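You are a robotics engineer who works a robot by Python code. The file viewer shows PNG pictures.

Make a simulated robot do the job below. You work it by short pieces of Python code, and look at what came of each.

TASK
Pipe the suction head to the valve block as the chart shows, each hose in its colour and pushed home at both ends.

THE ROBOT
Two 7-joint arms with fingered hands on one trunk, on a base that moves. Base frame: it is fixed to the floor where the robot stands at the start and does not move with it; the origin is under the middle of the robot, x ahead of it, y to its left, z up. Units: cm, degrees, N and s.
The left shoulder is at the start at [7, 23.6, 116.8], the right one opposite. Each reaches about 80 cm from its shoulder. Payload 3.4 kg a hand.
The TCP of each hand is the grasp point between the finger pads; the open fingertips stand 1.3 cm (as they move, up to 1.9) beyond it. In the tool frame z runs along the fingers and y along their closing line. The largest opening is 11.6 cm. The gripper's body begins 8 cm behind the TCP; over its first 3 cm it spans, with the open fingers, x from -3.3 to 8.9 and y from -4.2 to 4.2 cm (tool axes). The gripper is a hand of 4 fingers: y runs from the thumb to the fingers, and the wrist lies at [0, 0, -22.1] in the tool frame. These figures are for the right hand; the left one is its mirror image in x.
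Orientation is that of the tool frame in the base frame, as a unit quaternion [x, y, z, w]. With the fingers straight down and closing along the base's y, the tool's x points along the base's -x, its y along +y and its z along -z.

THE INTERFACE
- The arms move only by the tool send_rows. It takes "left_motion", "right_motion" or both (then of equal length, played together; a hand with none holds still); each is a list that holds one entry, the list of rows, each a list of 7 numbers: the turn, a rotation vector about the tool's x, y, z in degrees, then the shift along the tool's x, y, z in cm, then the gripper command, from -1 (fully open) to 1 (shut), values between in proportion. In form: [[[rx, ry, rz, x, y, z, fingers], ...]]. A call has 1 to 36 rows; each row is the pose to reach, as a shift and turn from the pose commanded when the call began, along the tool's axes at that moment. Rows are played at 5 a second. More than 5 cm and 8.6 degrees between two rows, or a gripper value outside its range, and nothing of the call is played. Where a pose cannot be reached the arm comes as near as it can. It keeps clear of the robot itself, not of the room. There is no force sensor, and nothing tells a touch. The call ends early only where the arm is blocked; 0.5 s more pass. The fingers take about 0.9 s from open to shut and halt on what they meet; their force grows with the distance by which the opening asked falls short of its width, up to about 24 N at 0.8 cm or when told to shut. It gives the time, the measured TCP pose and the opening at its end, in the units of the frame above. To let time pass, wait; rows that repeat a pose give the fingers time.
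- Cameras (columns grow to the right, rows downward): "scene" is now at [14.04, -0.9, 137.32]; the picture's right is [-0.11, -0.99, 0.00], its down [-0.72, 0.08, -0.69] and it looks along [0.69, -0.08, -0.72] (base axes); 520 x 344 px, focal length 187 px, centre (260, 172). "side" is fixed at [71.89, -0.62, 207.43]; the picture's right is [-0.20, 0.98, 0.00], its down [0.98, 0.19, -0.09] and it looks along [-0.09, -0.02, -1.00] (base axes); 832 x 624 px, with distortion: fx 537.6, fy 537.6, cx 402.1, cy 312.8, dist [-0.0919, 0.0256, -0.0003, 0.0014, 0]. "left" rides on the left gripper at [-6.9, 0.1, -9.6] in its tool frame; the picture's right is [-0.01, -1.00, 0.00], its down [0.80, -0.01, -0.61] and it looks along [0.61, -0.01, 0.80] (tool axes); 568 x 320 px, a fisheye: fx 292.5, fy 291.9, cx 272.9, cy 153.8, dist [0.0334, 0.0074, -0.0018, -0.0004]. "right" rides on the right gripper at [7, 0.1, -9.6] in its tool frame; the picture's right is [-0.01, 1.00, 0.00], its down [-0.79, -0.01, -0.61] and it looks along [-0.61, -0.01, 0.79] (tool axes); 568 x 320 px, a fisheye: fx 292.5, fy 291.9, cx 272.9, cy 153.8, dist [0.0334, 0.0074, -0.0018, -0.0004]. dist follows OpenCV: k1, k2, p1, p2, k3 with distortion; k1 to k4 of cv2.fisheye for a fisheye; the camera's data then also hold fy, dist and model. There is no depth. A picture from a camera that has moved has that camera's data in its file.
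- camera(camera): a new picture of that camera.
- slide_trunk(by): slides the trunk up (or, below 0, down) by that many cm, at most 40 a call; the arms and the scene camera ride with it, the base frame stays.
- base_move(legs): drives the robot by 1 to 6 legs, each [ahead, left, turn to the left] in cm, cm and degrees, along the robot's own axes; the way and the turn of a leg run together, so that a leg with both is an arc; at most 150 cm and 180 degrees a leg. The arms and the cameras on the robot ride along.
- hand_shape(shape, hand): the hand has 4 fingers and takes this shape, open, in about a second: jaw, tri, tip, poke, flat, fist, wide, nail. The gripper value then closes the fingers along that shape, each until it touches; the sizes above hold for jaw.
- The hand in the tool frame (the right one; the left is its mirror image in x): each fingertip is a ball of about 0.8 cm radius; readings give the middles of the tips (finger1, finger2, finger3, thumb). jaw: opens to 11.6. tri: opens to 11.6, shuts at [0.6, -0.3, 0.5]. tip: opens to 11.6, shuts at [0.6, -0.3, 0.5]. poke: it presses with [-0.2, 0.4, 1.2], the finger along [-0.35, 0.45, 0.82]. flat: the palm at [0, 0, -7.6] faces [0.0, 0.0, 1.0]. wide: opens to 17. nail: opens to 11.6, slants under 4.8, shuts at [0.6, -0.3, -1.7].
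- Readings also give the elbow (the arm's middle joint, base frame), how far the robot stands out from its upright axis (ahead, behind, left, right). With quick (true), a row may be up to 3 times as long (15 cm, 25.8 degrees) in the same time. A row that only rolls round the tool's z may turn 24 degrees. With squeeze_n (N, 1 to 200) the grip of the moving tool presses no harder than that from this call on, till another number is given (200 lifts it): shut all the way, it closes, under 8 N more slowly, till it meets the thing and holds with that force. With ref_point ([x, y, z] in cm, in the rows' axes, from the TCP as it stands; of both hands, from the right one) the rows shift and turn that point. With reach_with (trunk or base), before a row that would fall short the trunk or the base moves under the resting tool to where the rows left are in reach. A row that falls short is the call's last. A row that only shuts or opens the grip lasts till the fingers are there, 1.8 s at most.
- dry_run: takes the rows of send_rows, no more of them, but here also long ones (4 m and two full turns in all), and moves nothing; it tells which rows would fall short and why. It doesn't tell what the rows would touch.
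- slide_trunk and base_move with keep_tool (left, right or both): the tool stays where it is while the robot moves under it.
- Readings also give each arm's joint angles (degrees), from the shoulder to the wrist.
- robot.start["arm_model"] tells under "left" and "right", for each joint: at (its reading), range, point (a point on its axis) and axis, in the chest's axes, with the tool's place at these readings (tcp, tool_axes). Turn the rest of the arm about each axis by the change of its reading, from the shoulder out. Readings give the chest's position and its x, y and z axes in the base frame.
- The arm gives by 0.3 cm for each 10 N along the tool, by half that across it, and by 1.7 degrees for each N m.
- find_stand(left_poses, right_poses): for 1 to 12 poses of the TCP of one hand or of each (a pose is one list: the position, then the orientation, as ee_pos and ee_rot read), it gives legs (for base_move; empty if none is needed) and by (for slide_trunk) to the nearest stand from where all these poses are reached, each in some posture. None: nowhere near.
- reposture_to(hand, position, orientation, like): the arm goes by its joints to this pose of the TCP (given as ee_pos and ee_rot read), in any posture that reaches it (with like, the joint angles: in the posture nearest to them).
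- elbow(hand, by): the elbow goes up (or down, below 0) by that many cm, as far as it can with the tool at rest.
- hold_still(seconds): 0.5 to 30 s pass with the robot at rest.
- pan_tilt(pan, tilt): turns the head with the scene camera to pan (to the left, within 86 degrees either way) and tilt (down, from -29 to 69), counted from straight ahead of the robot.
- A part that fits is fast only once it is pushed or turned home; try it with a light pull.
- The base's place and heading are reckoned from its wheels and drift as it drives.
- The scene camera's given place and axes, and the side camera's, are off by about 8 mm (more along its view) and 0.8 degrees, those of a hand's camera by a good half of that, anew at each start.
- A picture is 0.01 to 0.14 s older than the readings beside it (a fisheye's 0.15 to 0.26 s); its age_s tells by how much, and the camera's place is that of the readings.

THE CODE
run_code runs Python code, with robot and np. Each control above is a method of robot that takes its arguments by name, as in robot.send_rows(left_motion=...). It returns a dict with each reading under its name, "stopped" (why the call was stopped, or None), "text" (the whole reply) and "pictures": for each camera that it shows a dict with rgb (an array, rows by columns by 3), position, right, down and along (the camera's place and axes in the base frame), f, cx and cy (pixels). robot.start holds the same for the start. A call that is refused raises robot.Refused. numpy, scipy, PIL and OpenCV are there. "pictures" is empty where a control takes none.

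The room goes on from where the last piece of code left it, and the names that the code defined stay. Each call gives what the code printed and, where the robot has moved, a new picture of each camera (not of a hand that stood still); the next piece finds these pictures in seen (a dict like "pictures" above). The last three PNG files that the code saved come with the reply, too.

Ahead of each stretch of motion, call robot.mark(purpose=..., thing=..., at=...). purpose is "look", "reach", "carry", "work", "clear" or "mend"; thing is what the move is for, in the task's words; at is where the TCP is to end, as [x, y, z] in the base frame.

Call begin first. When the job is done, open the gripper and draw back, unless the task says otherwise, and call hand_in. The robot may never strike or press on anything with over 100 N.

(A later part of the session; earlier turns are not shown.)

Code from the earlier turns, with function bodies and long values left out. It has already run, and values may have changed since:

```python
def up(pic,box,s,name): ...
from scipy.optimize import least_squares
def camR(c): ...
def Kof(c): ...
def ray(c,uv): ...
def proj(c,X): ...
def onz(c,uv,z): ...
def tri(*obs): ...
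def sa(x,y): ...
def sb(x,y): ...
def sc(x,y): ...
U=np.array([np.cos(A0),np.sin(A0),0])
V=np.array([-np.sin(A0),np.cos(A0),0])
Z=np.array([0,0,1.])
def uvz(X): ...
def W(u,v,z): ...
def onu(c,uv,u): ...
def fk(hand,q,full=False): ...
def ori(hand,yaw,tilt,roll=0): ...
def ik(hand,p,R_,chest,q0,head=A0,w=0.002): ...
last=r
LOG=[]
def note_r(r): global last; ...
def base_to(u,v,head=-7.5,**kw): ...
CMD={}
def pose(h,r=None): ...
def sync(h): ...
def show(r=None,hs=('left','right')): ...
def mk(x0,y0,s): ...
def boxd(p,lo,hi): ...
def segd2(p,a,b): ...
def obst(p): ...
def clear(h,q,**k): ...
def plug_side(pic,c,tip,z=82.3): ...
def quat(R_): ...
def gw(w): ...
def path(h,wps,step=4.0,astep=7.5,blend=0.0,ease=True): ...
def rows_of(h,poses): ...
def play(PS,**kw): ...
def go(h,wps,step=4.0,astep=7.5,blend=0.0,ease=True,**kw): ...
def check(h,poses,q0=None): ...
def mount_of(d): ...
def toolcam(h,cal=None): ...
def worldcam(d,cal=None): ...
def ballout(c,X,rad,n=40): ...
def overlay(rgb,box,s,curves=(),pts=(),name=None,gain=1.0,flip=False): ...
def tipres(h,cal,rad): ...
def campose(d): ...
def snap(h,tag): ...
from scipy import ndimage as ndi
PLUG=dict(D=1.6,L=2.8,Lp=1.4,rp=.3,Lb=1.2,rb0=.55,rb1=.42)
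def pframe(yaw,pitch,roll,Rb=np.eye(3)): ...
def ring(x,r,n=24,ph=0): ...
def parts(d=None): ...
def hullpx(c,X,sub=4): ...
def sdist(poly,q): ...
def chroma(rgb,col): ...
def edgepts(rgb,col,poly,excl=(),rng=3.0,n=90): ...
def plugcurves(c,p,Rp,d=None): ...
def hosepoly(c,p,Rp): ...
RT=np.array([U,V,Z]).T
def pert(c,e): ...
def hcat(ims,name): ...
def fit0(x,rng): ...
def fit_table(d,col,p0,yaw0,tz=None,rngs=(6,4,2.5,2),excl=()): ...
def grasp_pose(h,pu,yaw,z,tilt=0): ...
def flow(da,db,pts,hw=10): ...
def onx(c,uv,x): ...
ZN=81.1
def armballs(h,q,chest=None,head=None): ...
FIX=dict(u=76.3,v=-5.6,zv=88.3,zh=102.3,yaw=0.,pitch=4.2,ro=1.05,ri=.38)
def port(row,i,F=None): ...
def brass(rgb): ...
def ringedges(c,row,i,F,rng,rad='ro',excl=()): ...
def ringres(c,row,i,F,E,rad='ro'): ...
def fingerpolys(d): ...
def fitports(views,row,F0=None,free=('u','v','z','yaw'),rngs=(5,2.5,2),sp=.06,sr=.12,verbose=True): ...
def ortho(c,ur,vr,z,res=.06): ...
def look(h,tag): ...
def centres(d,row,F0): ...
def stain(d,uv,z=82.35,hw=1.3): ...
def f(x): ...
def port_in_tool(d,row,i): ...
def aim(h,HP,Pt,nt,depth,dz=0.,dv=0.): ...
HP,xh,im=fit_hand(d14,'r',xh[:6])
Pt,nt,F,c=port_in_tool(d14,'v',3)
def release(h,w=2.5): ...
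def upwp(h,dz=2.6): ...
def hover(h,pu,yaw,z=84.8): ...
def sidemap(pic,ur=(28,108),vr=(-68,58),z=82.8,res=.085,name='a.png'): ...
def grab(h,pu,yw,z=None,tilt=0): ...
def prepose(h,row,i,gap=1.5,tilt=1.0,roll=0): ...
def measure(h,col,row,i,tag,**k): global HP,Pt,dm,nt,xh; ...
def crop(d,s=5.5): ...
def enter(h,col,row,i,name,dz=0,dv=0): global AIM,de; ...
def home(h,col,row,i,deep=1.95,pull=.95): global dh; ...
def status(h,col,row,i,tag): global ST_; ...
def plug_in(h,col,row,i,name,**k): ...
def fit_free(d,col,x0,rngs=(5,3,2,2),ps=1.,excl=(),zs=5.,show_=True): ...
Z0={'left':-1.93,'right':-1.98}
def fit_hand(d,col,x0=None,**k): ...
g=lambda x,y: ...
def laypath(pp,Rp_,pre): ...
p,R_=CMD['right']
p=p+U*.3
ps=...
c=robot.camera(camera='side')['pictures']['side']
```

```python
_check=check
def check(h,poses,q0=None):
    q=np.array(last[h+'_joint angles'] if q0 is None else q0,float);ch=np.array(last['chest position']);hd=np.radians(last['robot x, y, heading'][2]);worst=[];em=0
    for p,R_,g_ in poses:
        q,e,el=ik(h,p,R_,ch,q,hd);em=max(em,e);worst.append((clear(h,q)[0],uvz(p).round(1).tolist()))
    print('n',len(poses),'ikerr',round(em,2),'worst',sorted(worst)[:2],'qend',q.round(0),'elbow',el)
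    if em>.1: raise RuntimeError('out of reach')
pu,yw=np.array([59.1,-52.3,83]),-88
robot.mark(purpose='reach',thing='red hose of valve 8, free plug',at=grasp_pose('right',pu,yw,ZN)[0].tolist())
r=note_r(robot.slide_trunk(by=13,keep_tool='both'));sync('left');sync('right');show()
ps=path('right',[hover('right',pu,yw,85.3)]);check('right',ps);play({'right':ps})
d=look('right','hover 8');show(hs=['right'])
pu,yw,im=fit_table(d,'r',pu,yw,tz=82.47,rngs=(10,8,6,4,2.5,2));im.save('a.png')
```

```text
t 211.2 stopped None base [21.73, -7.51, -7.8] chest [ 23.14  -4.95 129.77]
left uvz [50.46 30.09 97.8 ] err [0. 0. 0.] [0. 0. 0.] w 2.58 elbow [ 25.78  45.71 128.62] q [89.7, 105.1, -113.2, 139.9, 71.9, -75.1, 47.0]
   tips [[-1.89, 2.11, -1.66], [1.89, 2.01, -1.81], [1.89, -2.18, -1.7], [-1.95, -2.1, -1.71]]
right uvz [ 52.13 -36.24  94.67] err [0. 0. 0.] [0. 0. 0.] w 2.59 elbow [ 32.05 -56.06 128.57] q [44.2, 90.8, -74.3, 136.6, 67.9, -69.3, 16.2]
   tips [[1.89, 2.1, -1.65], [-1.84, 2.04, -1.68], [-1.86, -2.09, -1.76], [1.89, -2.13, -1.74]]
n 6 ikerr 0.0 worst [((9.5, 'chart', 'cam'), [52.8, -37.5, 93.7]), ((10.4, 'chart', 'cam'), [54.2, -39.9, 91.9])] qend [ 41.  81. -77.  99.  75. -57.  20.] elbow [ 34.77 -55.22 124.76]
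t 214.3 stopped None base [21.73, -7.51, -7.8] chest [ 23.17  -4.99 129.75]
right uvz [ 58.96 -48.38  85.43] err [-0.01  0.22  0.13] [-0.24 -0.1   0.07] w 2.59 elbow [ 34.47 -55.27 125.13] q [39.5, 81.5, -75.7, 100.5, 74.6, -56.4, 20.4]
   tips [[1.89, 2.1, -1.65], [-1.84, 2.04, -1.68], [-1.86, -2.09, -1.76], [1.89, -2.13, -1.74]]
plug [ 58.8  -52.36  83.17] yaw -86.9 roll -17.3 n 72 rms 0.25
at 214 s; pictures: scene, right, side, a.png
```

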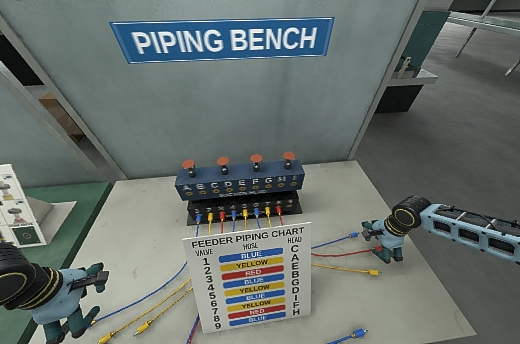

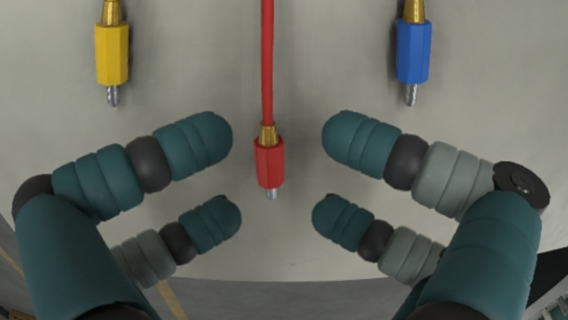

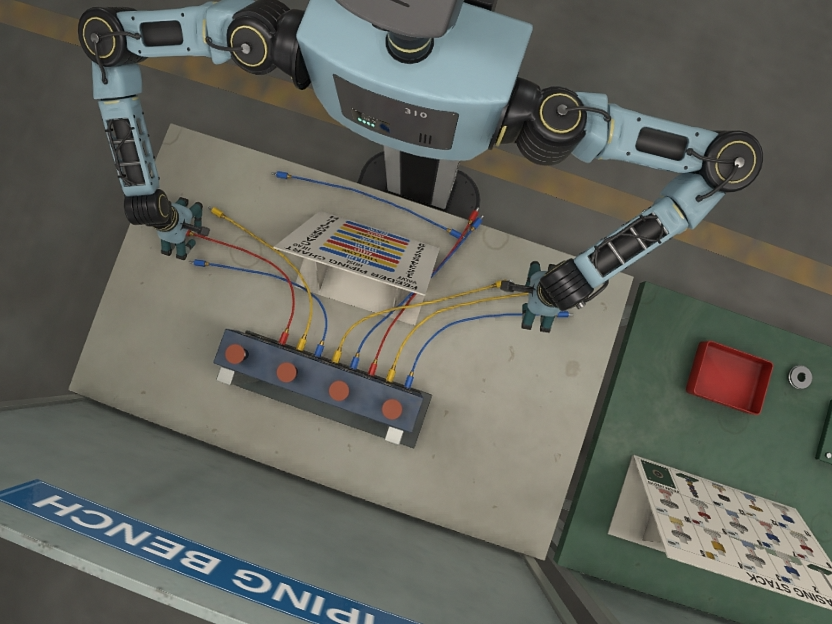

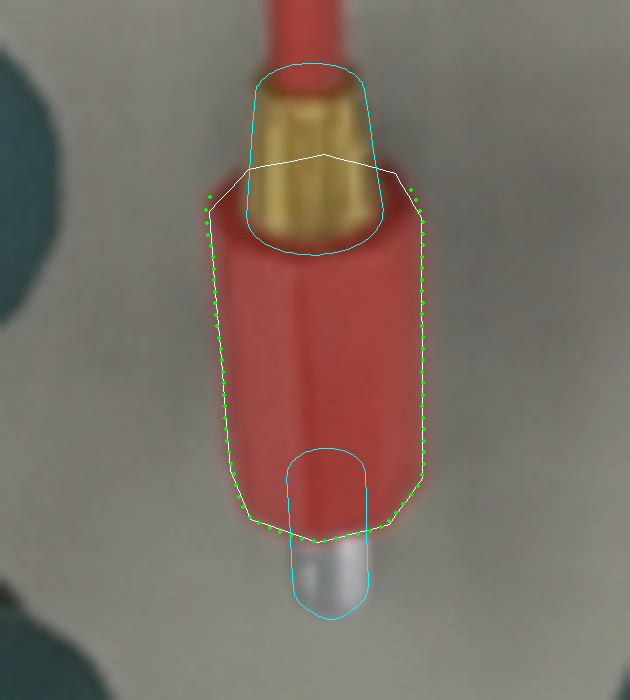

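```python
def fit_hand(d,col,x0=None,rngs=(6,4,2.5,2),z0=None,zs=.02,ps=1.0,verbose=True):
    h=d['h'];c=toolcam(h);s_=1 if h=='left' else -1;Rb=np.diag([s_,-s_,-1.]);fp=fingerpolys(d);z0=Z0[h] if z0 is None else z0
    mod=lambda x:(x[:3],pframe(x[3],x[4],x[5],Rb));rgb=d['pic']['rgb'];best=None
    for xs in ([np.array([3.75*s_,0,z0,0,0,r_]) for r_ in (0,15,-15)] if x0 is None else [np.array(x0,float)]):
        x=xs
        for rng in rngs:
            p,Rp=mod(x);E=edgepts(rgb,col,hullpx(c,p+parts()['body']@Rp.T),[hosepoly(c,p,Rp),*fp],rng,n=130)
            def f(x):
                p,Rp=mod(x);return np.r_[sdist(hullpx(c,p+parts()['body']@Rp.T),E)-x[6],x[4]/ps,x[5]/40,((p-Rp[:,0]*(abs(p[0])-1.9))[2]-z0)/zs,x[6]/.4,x[3]/3]
            s=least_squares(f,np.r_[x[:6],0],loss='soft_l1');x=s.x
        sc_=s.cost/max(len(E),1)
        if best is None or sc_<best[0]: best=(sc_,x,E,s)
    _,x,E,s=best;p,Rp=mod(x);u=proj(c,p-1.2*Rp[:,0]).astype(int)
    im=overlay(rgb,(u[0]-36,u[1]-45,u[0]+36,u[1]+60),6.5,plugcurves(c,p,Rp),[(E,'lime')],gain=1.4)
    if verbose: print('in hand',x,'n',len(E),'rms %.2f'%(np.sqrt(np.mean(s.fun[:-5]**2))),'tip',p+Rp[:,0]*PLUG['Lp'])
    return (p,Rp),x,im
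def coarse(d,row,F0):
    c=worldcam(d);img=np.clip(brass(c['rgb']),-10,35);best=None;rg=ring(0,.68,16)@RT.T;ro_=ring(0,1.3,16)@RT.T
    for dv in np.arange(-1,1.01,.12):
        for dz in np.arange(-1,1.01,.12):
            F=dict(F0);F['v']+=dv;F['zv' if row=='v' else 'zh']+=dz;X=np.array([port(row,i,F) for i in range(1,10)]);X=X[(X-c['position'])@c['along']>3]
            sc_=0
            for rr,sg in ((rg,1),(ro_,-1)):
                q=proj(c,(X[:,None]+rr).reshape(-1,3));sc_+=sg*ndi.map_coordinates(img,[q[:,1],q[:,0]],order=1).sum()
            if best is None or sc_>best[0]: best=(sc_,F)
    return best[1]
def port_in_tool(d,row,i):
    F,cs,E=fitports([d],row,coarse(d,row,FIX),free=('u','v','z','ro'),rngs=(5,3,2,2),sp=.001,sr=.25)
    c=cs[0];tc=toolcam(d['h']);X=(port(row,i,F)-c['position'])@camR(c);n=pframe(F['yaw'],0,0,RT)[:,0]@camR(c)
    global FM;FM=F
    return tc['position']+camR(tc)@X,camR(tc)@n,F,c
p,R_=grab('right',pu,yw)
pp,Rp_=prepose('right','h',6,gap=1.7)
robot.mark(purpose='carry',thing='red hose of valve 8, end for head port F',at=pp.tolist())
ps=path('right',[(p+Z*2.4,R_,1.,.9),(W(62,-46,91),ori('right',-72,0),1.,2.8),(W(67,-38,99),ori('right',-38,0),1.,3.2),(W(69.3,-28,103.5),ori('right',-10,1),1.,3.2),(pp+Z*2-V*5,Rp_,1.,3),(pp,Rp_,1.,2)],blend=1)
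check('right',ps);play({'right':ps})
measure('right','r','h',6,'pre F')
```

```text
shut: err [0.11 0.14 0.1 ] tips [[1.9, 0.94, -1.64], [-1.9, 1.41, -1.69], [-1.92, -1.53, -1.68], [1.85, -0.74, -1.68]]
n 23 ikerr 0.0 worst [((1.1, 'chart', 'cam'), [69.4, -9.8, 100.3]), ((1.2, 'chart', 'cam'), [69.4, -10.7, 100.7])] qend [ 68.  22. -76.  92.  69. -95. -23.] elbow [ 54.42 -36.47 120.51]
t 223.5 stopped None base [21.73, -7.51, -7.8] chest [ 23.33  -4.9  129.53]
right uvz [ 69.5   -9.76 100.46] err [0.12 0.01 0.14] [-0.04 -0.04 -0.16] w 0.21 elbow [ 54.56 -36.3  120.01] q [67.3, 22.4, -75.1, 93.4, 68.2, -96.3, -22.8]
   tips [[1.9, 0.94, -1.64], [-1.94, 1.22, -1.79], [-1.89, -1.17, -1.84], [1.83, -0.68, -1.73]]
in hand [-3.19 -0.09 -1.97 -2.32 -0.4  18.36 -0.89] n 53 rms 0.19 tip [-4.64 -0.15 -1.96]
{'u': (np.float64(76.096), np.float64(0.042)), 'v': (np.float64(-5.753), np.float64(0.028)), 'zh': (np.float64(102.37), np.float64(0.063)), 'ro': (np.float64(0.977), np.float64(0.004))} [(0, 1, 15), (0, 2, 12), (0, 5, 15), (0, 6, 36), (0, 7, 11)] rms 0.09
[[-0.    0.   -0.   -0.08 -0.01 -0.11]]
port in tool [-6.66 -0.13 -1.87] [-1.    0.    0.02] port-tip (uvz) [ 2.02  0.01 -0.06]
at 224 s; pictures: scene, right, side, a.png
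```

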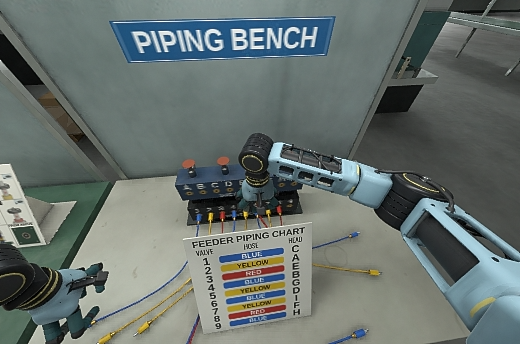

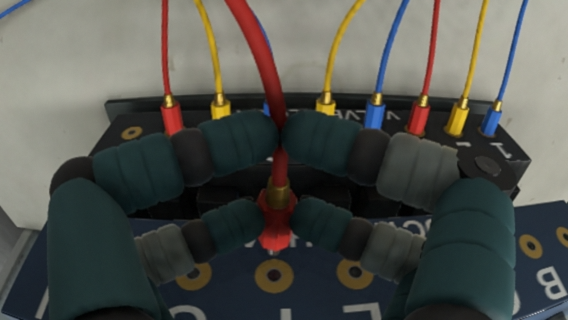

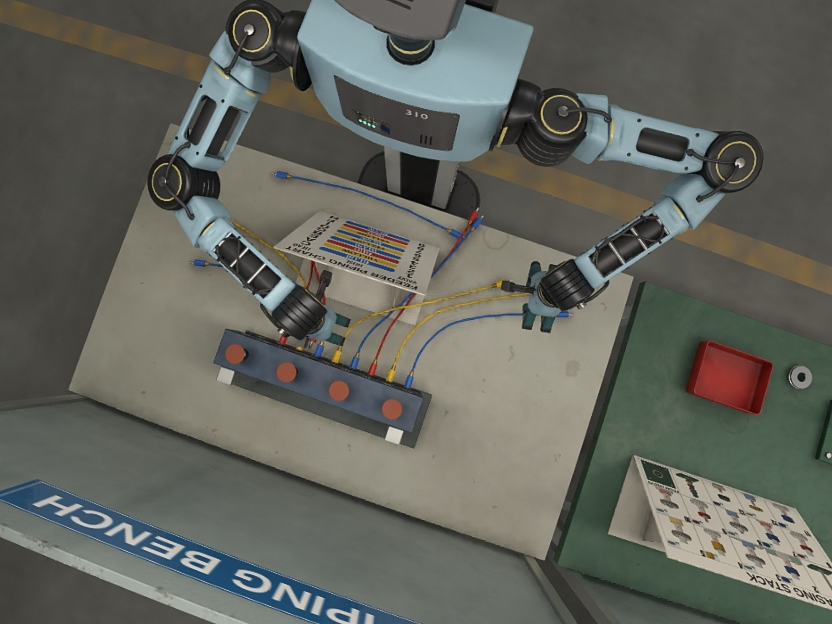

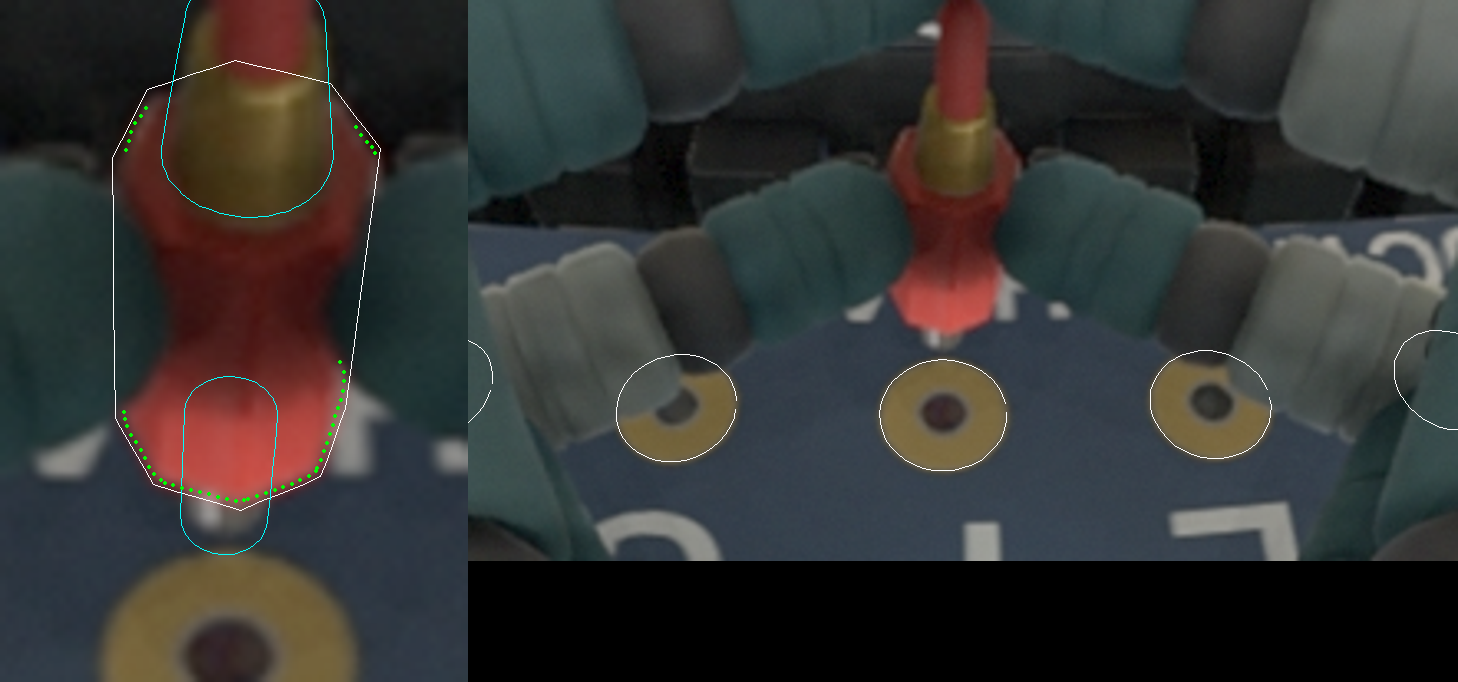

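```python
byt={d['tag']:d for d in LOG}
def bootedges(rgb,c,p,Rp,col):
    """brass boot's side edges and its near rim against the body/hose"""
    f=np.asarray(rgb,np.float32)
    img={'r':(f[...,1]-f[...,2])/(f.sum(-1)+30)*300,'b':(f[...,0]-f[...,2])/(f.sum(-1)+30)*150}[col]
    return img
def fit_hand2(d,col,bias,x0,ps=4.,rngs=(3,2,2)):
    h=d['h'];c=toolcam(h);s_=1 if h=='left' else -1;Rb=np.diag([s_,-s_,-1.]);fp=fingerpolys(d)
    mod=lambda x:(x[:3],pframe(x[3],x[4],x[5],Rb));rgb=d['pic']['rgb'];x=np.array(x0[:6],float)
    for rng in rngs:
        p,Rp=mod(x);E=edgepts(rgb,col,hullpx(c,p+parts()['body']@Rp.T),[hosepoly(c,p,Rp),*fp],rng,n=130)
        def f(x):
            p,Rp=mod(x);return np.r_[(sdist(hullpx(c,p+parts()['body']@Rp.T),E)-bias)/.5,x[4]/ps,x[3]/3]
        s=least_squares(f,x,loss='soft_l1');x=s.x
    p,Rp=mod(x);u=proj(c,p-1.2*Rp[:,0]).astype(int)
    print(d['tag'],x,'n',len(E),'rms %.2f'%(.5*np.sqrt(np.mean(s.fun[:-2]**2))),'tip',p+Rp[:,0]*PLUG['Lp'],'sd',np.sqrt(np.diag(np.linalg.inv(s.jac.T@s.jac))))
    return (p,Rp),x,overlay(rgb,(235,172,319,278),8.5,plugcurves(c,p,Rp),[(E,'lime')],gain=1.6)
a=fit_hand2(byt['pre v8'],'r',.3,[-3.76,-.06,-1.98,-2,0,0]);b=fit_hand2(dm,'r',.3,xh)
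fit_hand2(byt['pre v8'],'r',.3,[-3.76,-.06,-1.98,-2,0,0],ps=.5);fit_hand2(dm,'r',.3,xh,ps=.5)
hcat([a[2],b[2]],'a.png')
hcat([overlay(d['pic']['rgb'],(235,172,319,278),8.5,gain=1.8) for d in (byt['pre v8'],dm)],'b.png')
```

```text
pre v8 [-3.65 -0.06 -2.05 -1.84 -1.24 -0.92] n 61 rms 0.39 tip [-5.1  -0.11 -2.02] sd [0.06 0.01 0.03 0.57 1.13 1.45]
pre F [-3.89 -0.09 -1.48 -2.7   4.7  18.36] n 55 rms 0.47 tip [-5.34 -0.16 -1.6 ] sd [0.12 0.01 0.06 0.3  2.16 1.44]
pre v8 [-3.68 -0.06 -2.03 -2.09 -0.19 -1.  ] n 61 rms 0.40 tip [-5.13 -0.11 -2.03] sd [0.06 0.01 0.03 0.53 0.51 1.44]
pre F [-3.65 -0.09 -1.6  -2.46  0.16 16.22] n 53 rms 0.39 tip [-5.1  -0.16 -1.6 ] sd [0.05 0.01 0.03 0.27 0.53 1.31]
at 224 s; pictures: a.png, b.png
```

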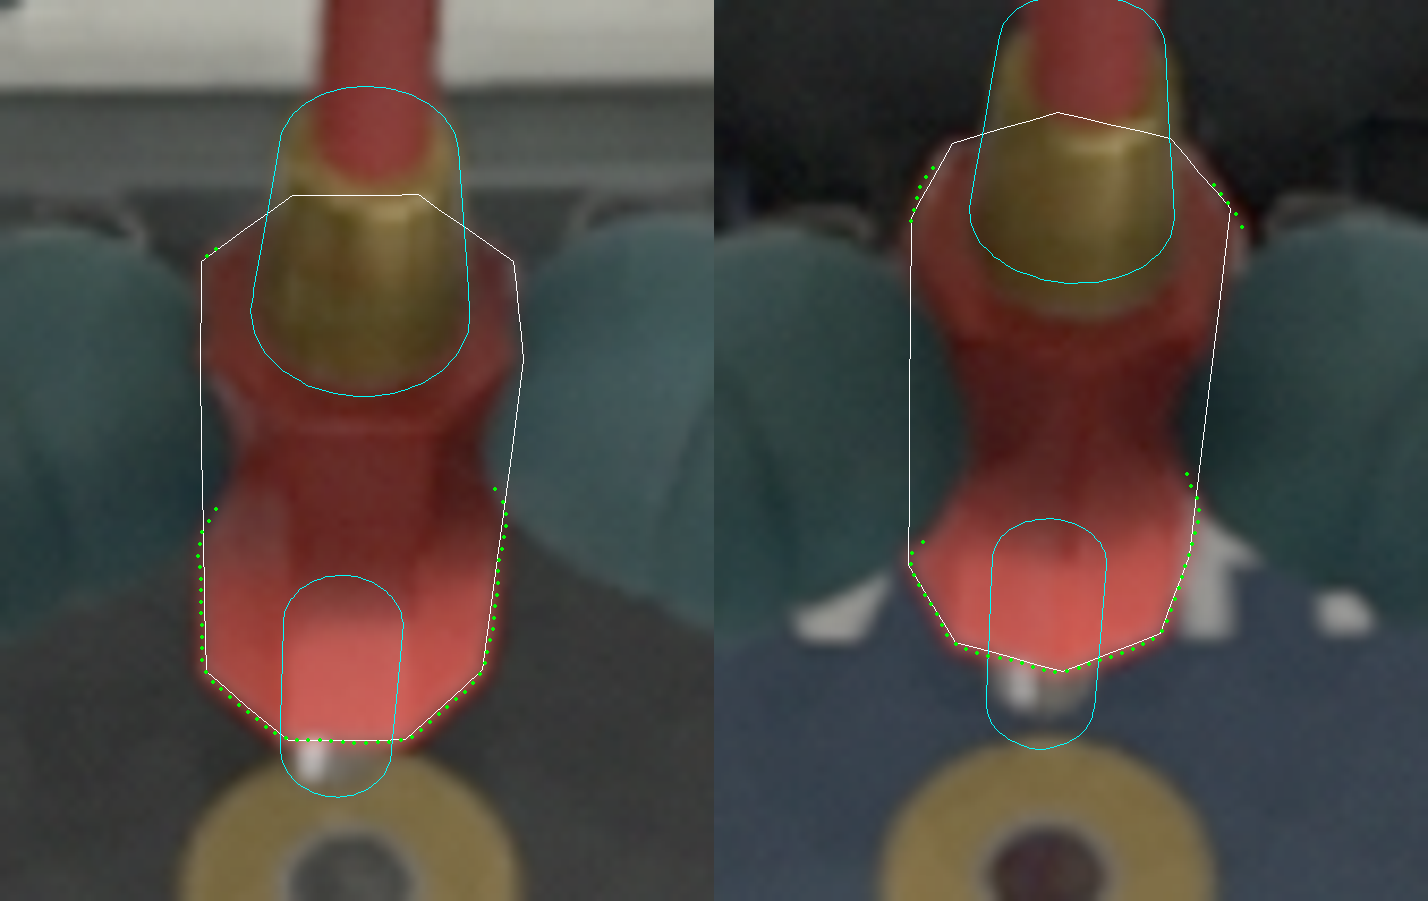

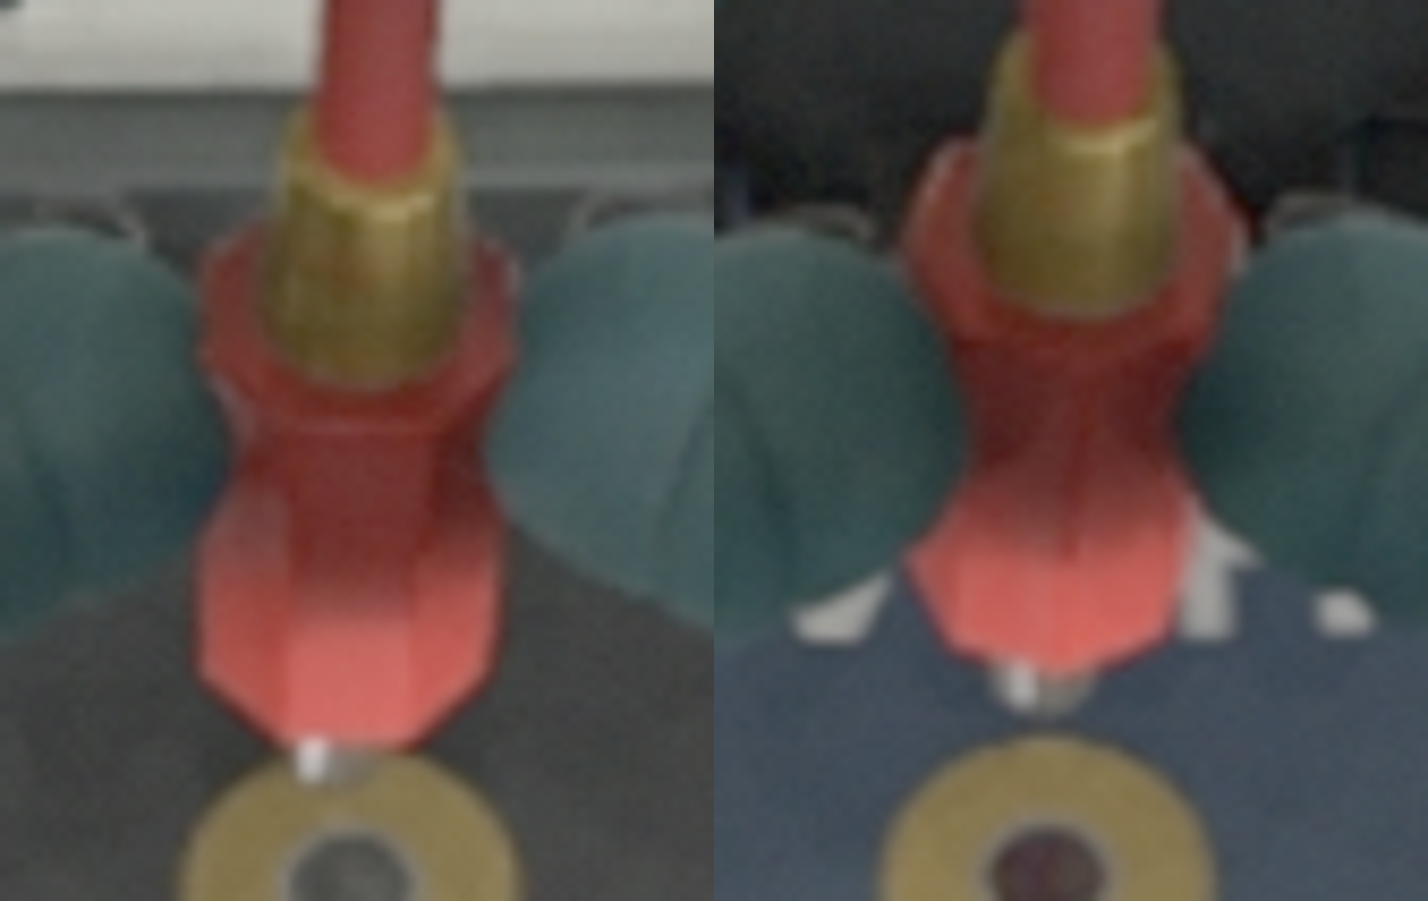

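```python
ZH=None
def status(h,col,row,i,tag):
    global ST_
    d=look(h,tag);H,x,im=fit_hand(d,col,xh[:6],z0=ZH,verbose=False)
    try:
        F,cs,E=fitports([d],row,FM,free=('u','v','z'),rngs=(5,3,2),sp=.001,sr=.2,verbose=False)
        c=cs[0];tc=toolcam(h);Pq=tc['position']+camR(tc)@((port(row,i,F)-c['position'])@camR(c));ne=[(k,len(e)) for j,k,e in E]
    except Exception as e: Pq=np.zeros(3);ne='no rings'
    ST_=dict(shift=np.linalg.norm(H[0]-HP[0]),gap=abs(Pq[0])-abs(H[0][0]),err=uvz(pose(h)[0]-CMD[h][0]))
    print(tag,'front',H[0],'yaw/pitch/roll/bias',x[3:7],'port',Pq,'gap %.2f shift %.2f'%(ST_['gap'],ST_['shift']),ne,'err',ST_['err'],'tips',last[h+'_fingertips'][1:3])
    return d
FIX.update(u=76.1,v=-5.75)
ZH=-1.6
HP,xh,im=fit_hand(dm,'r',[-3.7,-.09,-1.58,-2.4,-1,17],z0=ZH)
HP=(np.array([-3.72,-.10,-1.58]),pframe(-2.4,-1.8,17,np.diag([-1,1,-1.])));print(HP[0]+HP[1][:,0]*1.45,Pt)
enter('right','r','h',6,'red hose of valve 8 into head port F')
```

```text
in hand [-3.64 -0.09 -1.62 -2.25  0.64 15.65  0.07] n 53 rms 0.36 tip [-5.09 -0.15 -1.64]
[-5.17 -0.16 -1.53] [-6.66 -0.13 -1.87]
enter front [-3.64 -0.09 -1.61] yaw/pitch/roll/bias [-2.55  0.26 15.93  0.07] port [-4.7  -0.18 -1.47] gap 1.06 shift 0.08 [(2, 28), (6, 25)] err [-0.06  0.12  0.19] tips [[-1.94, 1.22, -1.79], [-1.9, -1.3, -1.88]]
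at 226 s; pictures: scene, right, side, a.png
```

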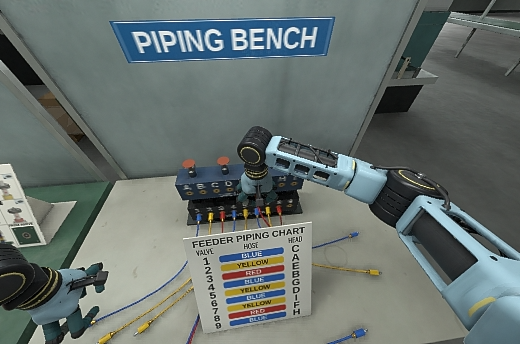

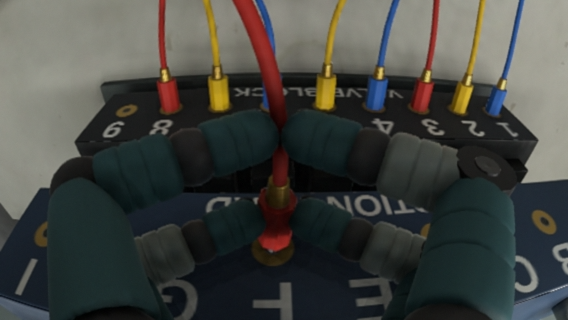

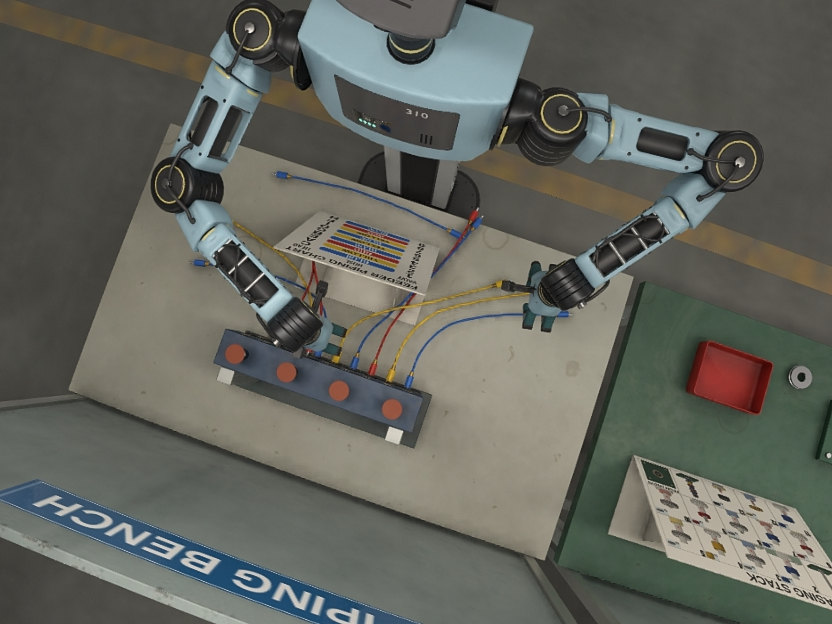

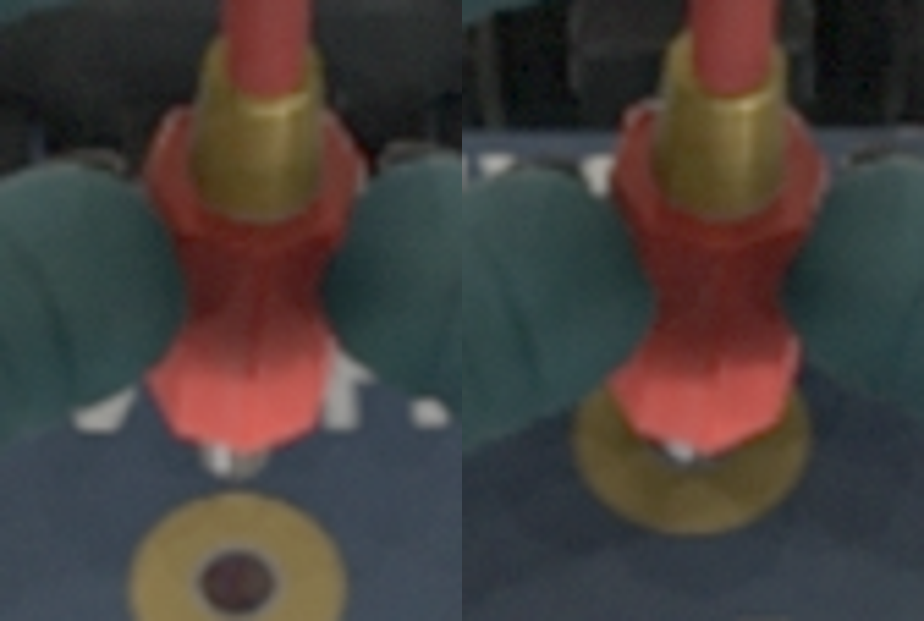

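```python
import inspect
print(PLUG,FIX,ST_)
hcat([crop(dm),crop(de)],'a.png')
```

```text
{'D': 1.36, 'L': 2.45, 'Lp': 1.45, 'rp': 0.3, 'Lb': 1.0, 'rb0': 0.47, 'rb1': 0.36} {'u': 76.1, 'v': -5.75, 'zv': np.float64(89.35158727206462), 'zh': np.float64(102.36304104149674), 'yaw': np.float64(-0.3674668556694098), 'pitch': 4.2, 'ro': 0.98, 'ri': 0.36} {'shift': np.float64(0.0847832690793322), 'gap': np.float64(1.0611051102657947), 'err': array([-0.06,  0.12,  0.19])}
at 226 s; pictures: a.png
```

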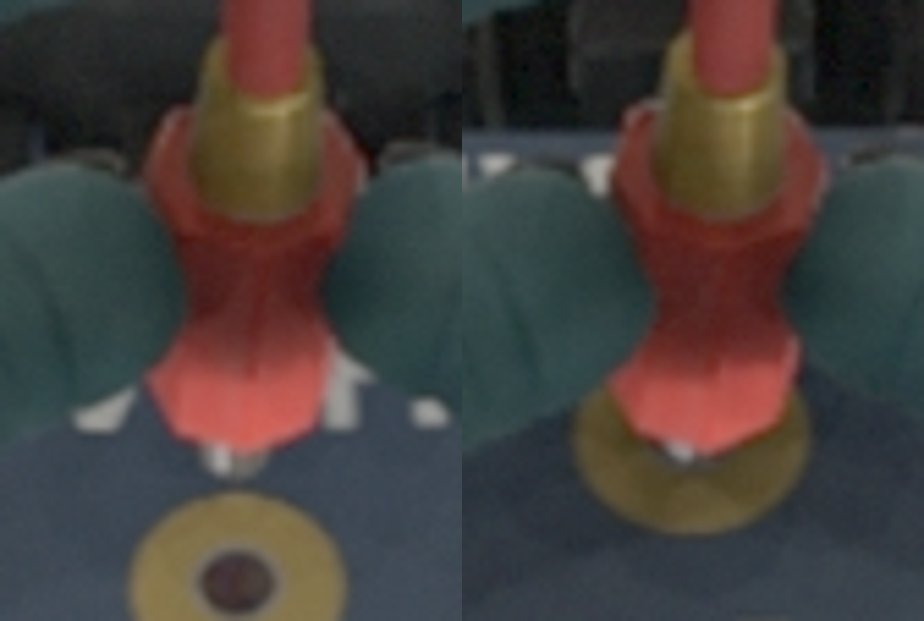

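```python
h='right'
robot.mark(purpose='work',thing='red hose 8 into head port F',at=(AIM[0]+AIM[1]*1.5).tolist())
play({h:[(AIM[0]+AIM[1]*s_,AIM[2],1.) for s_ in (.8,1.1,1.4,1.7,1.95,1.95)]},squeeze_n=9)
dp=status(h,'r','h',6,'pressed');show(hs=[h])
hcat([crop(de),crop(dp)],'a.png')
```

```text
pressed front [-3.29 -0.11 -1.59] yaw/pitch/roll/bias [-2.48 -0.27 15.32  0.1 ] port [-3.79 -0.18 -1.46] gap 0.51 shift 0.43 [(2, 31), (7, 7)] err [-0.5   0.06  0.1 ] tips [[-1.94, 1.22, -1.79], [-1.92, -1.14, -1.86]]
t 227.7 stopped None base [21.73, -7.51, -7.8] chest [ 22.81  -4.92 129.62]
right uvz [ 72.3   -9.7  100.78] err [-0.5   0.06  0.1 ] [-0.14 -0.27 -0.04] w 0.19 elbow [ 55.11 -35.22 120.95] q [69.1, 19.1, -74.6, 84.5, 68.3, -95.4, -28.3]
   tips [[1.9, 0.94, -1.64], [-1.94, 1.22, -1.79], [-1.92, -1.14, -1.86], [1.83, -0.68, -1.73]]
at 228 s; pictures: scene, right, side, a.png
```

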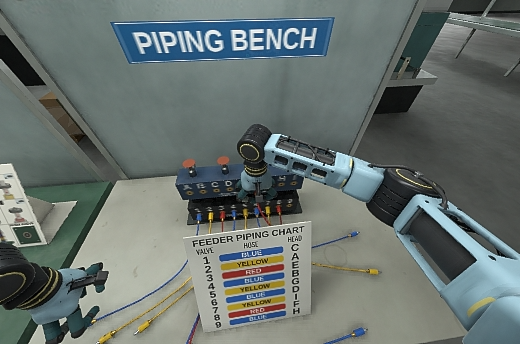

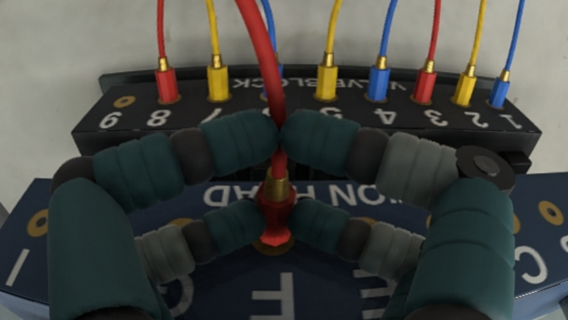

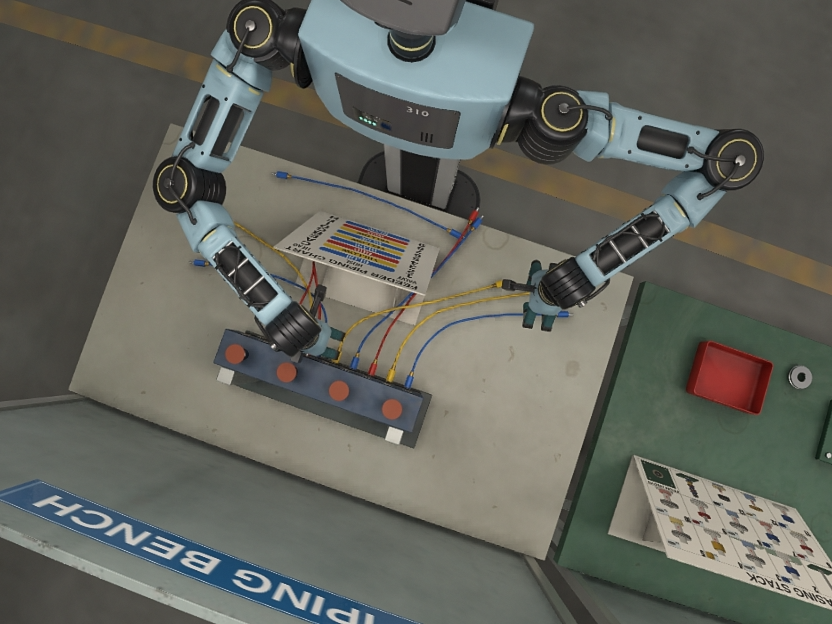

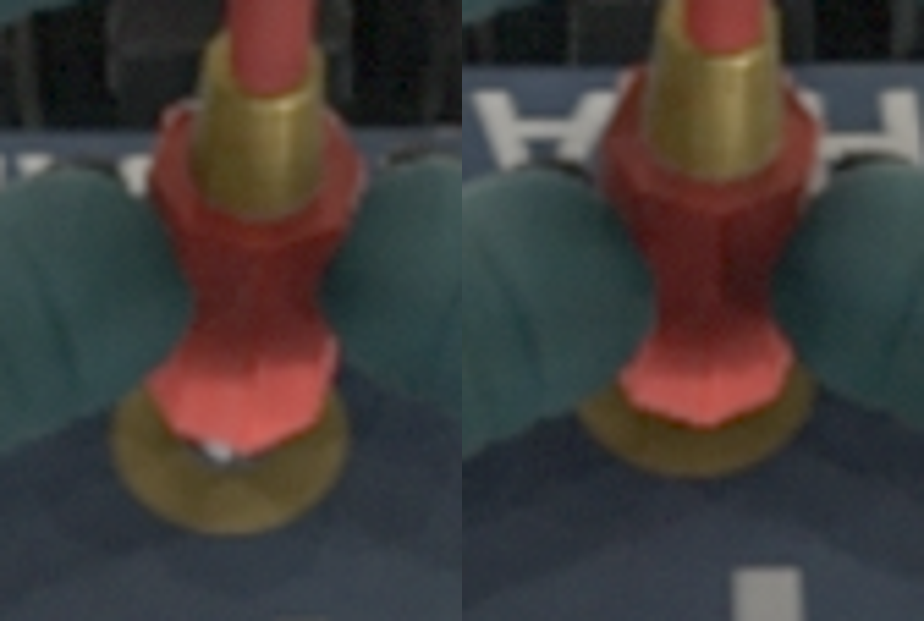

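```python
play({h:[(AIM[0]+AIM[1]*s_-Z*.1,AIM[2],1.) for s_ in (1.85,1.85,2.1,2.35,2.35)]},squeeze_n=15)
dp2=status(h,'r','h',6,'pressed2');show(hs=[h])
hcat([crop(dp),crop(dp2)],'a.png')
```

```text
pressed2 front [-3.33 -0.1  -1.61] yaw/pitch/roll/bias [-1.66  0.09 18.04  0.45] port [-3.37 -0.13 -1.59] gap 0.04 shift 0.39 [(2, 26), (5, 9), (7, 11), (9, 8)] err [-0.48  0.1   0.16] tips [[-1.85, 1.05, -1.89], [-1.92, -1.14, -1.86]]
t 229.4 stopped None base [21.73, -7.51, -7.8] chest [ 22.83  -4.9  129.62]
right uvz [ 72.72  -9.66 100.74] err [-0.48  0.1   0.16] [-0.14 -0.39 -0.04] w 0.19 elbow [ 55.29 -35.   120.78] q [69.2, 18.8, -74.5, 83.4, 68.2, -95.1, -29.1]
   tips [[1.95, 0.77, -1.69], [-1.85, 1.05, -1.89], [-1.92, -1.14, -1.86], [1.83, -0.68, -1.73]]
at 229 s; pictures: scene, right, side, a.png
```

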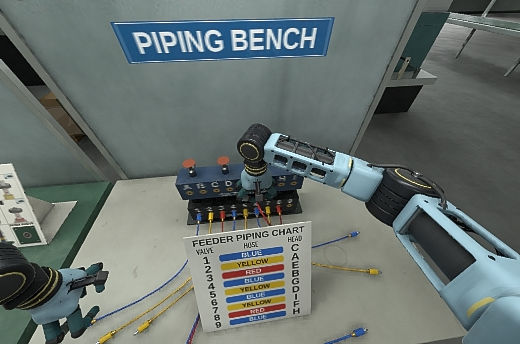

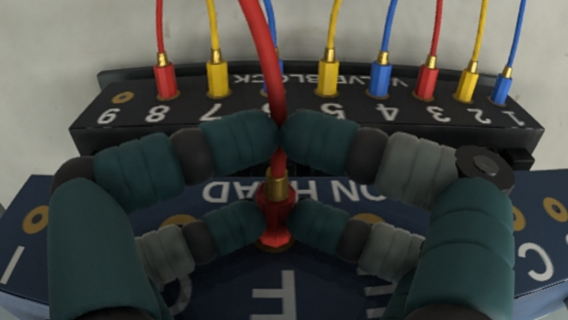

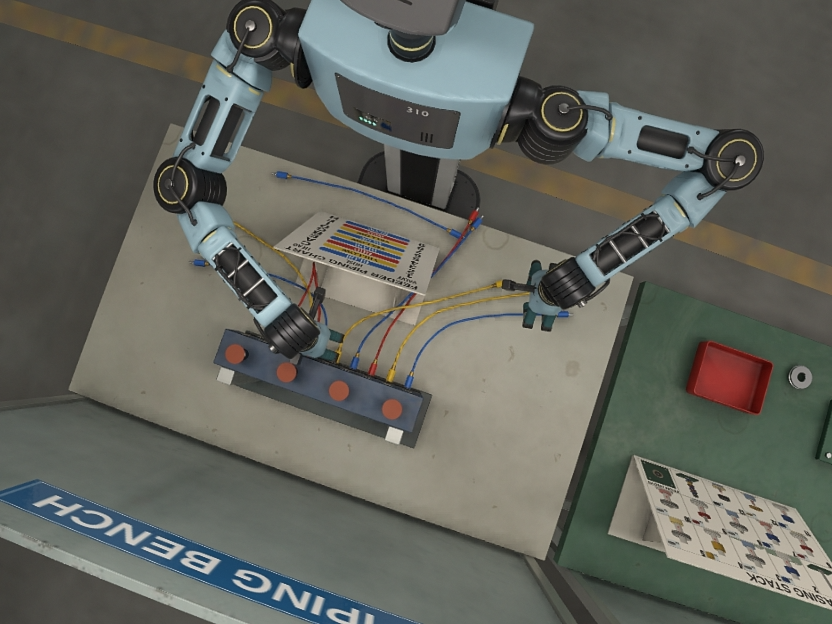

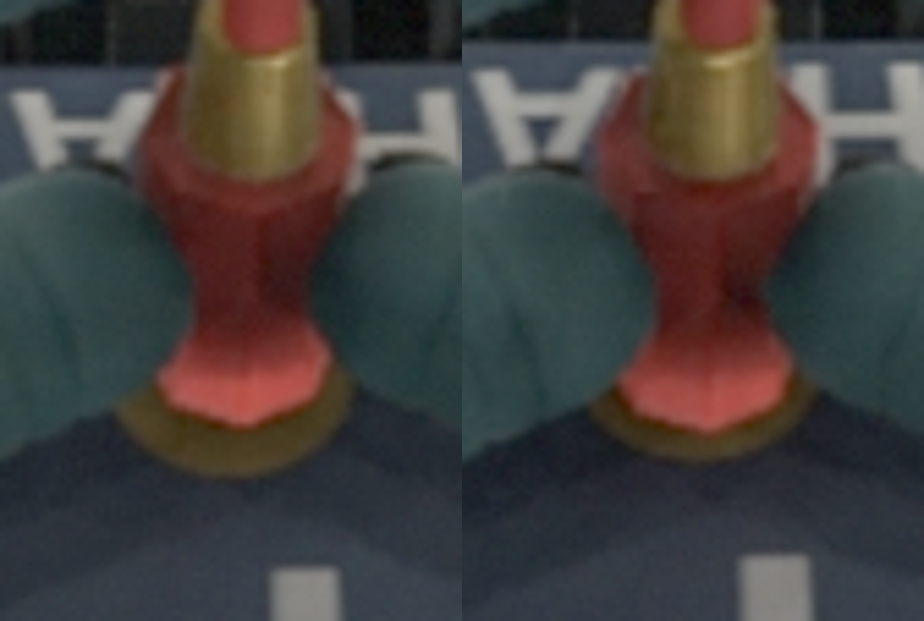

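```python
play({h:[(AIM[0]+AIM[1]*s_-Z*.1,AIM[2],1.) for s_ in (1.8,1.3)]},squeeze_n=5)
dh=status(h,'r','h',6,'pulled')
hcat([crop(dp2),crop(dh)],'a.png')
```

```text
pulled front [-3.67 -0.04 -1.63] yaw/pitch/roll/bias [-0.76  0.91 15.09  0.33] port [-3.63 -0.16 -1.75] gap -0.04 shift 0.09 [(2, 27)] err [ 0.28 -0.11 -0.03] tips [[-1.91, 1.12, -1.92], [-1.89, -1.04, -1.87]]
at 231 s; pictures: scene, right, side, a.png
```

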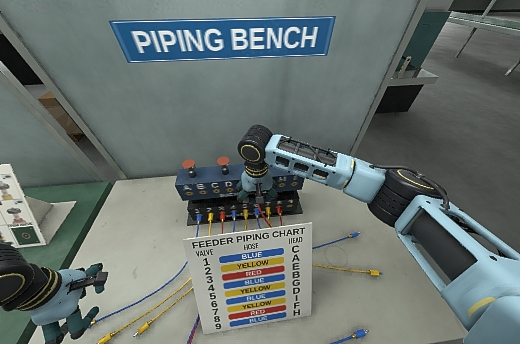

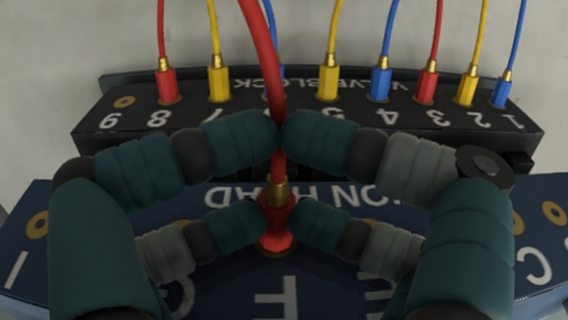

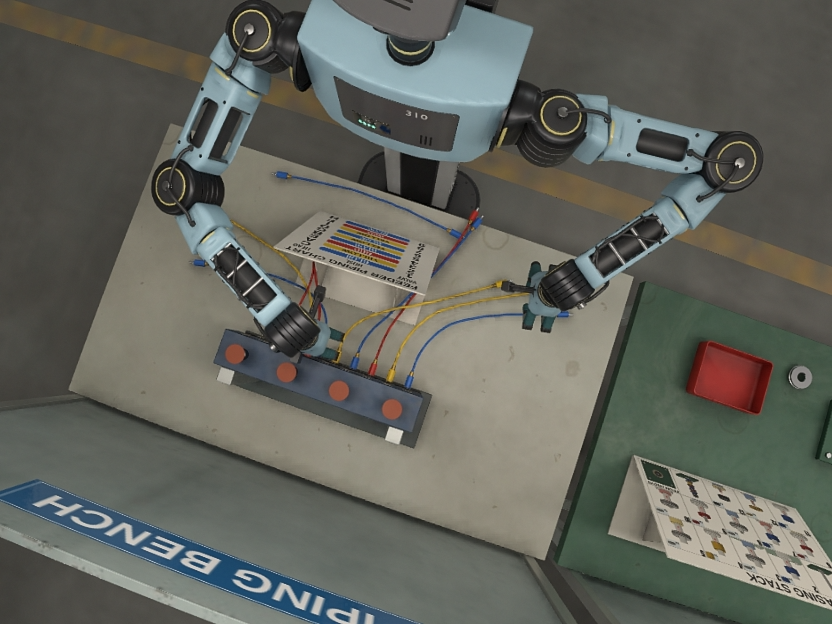

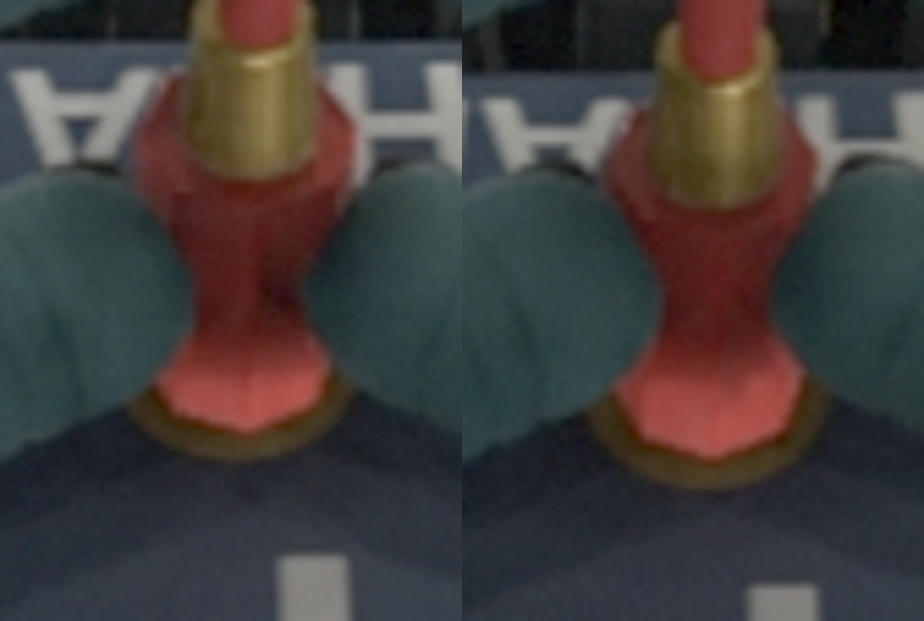

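```python
ZH=None
sidemap(seen['side'],name='a.png')
print(last['chest position'],last['robot x, y, heading'])
```

```text
[22.46, -7.77, 129.66] [21.74, -7.51, -7.8]
at 231 s; pictures: a.png
```

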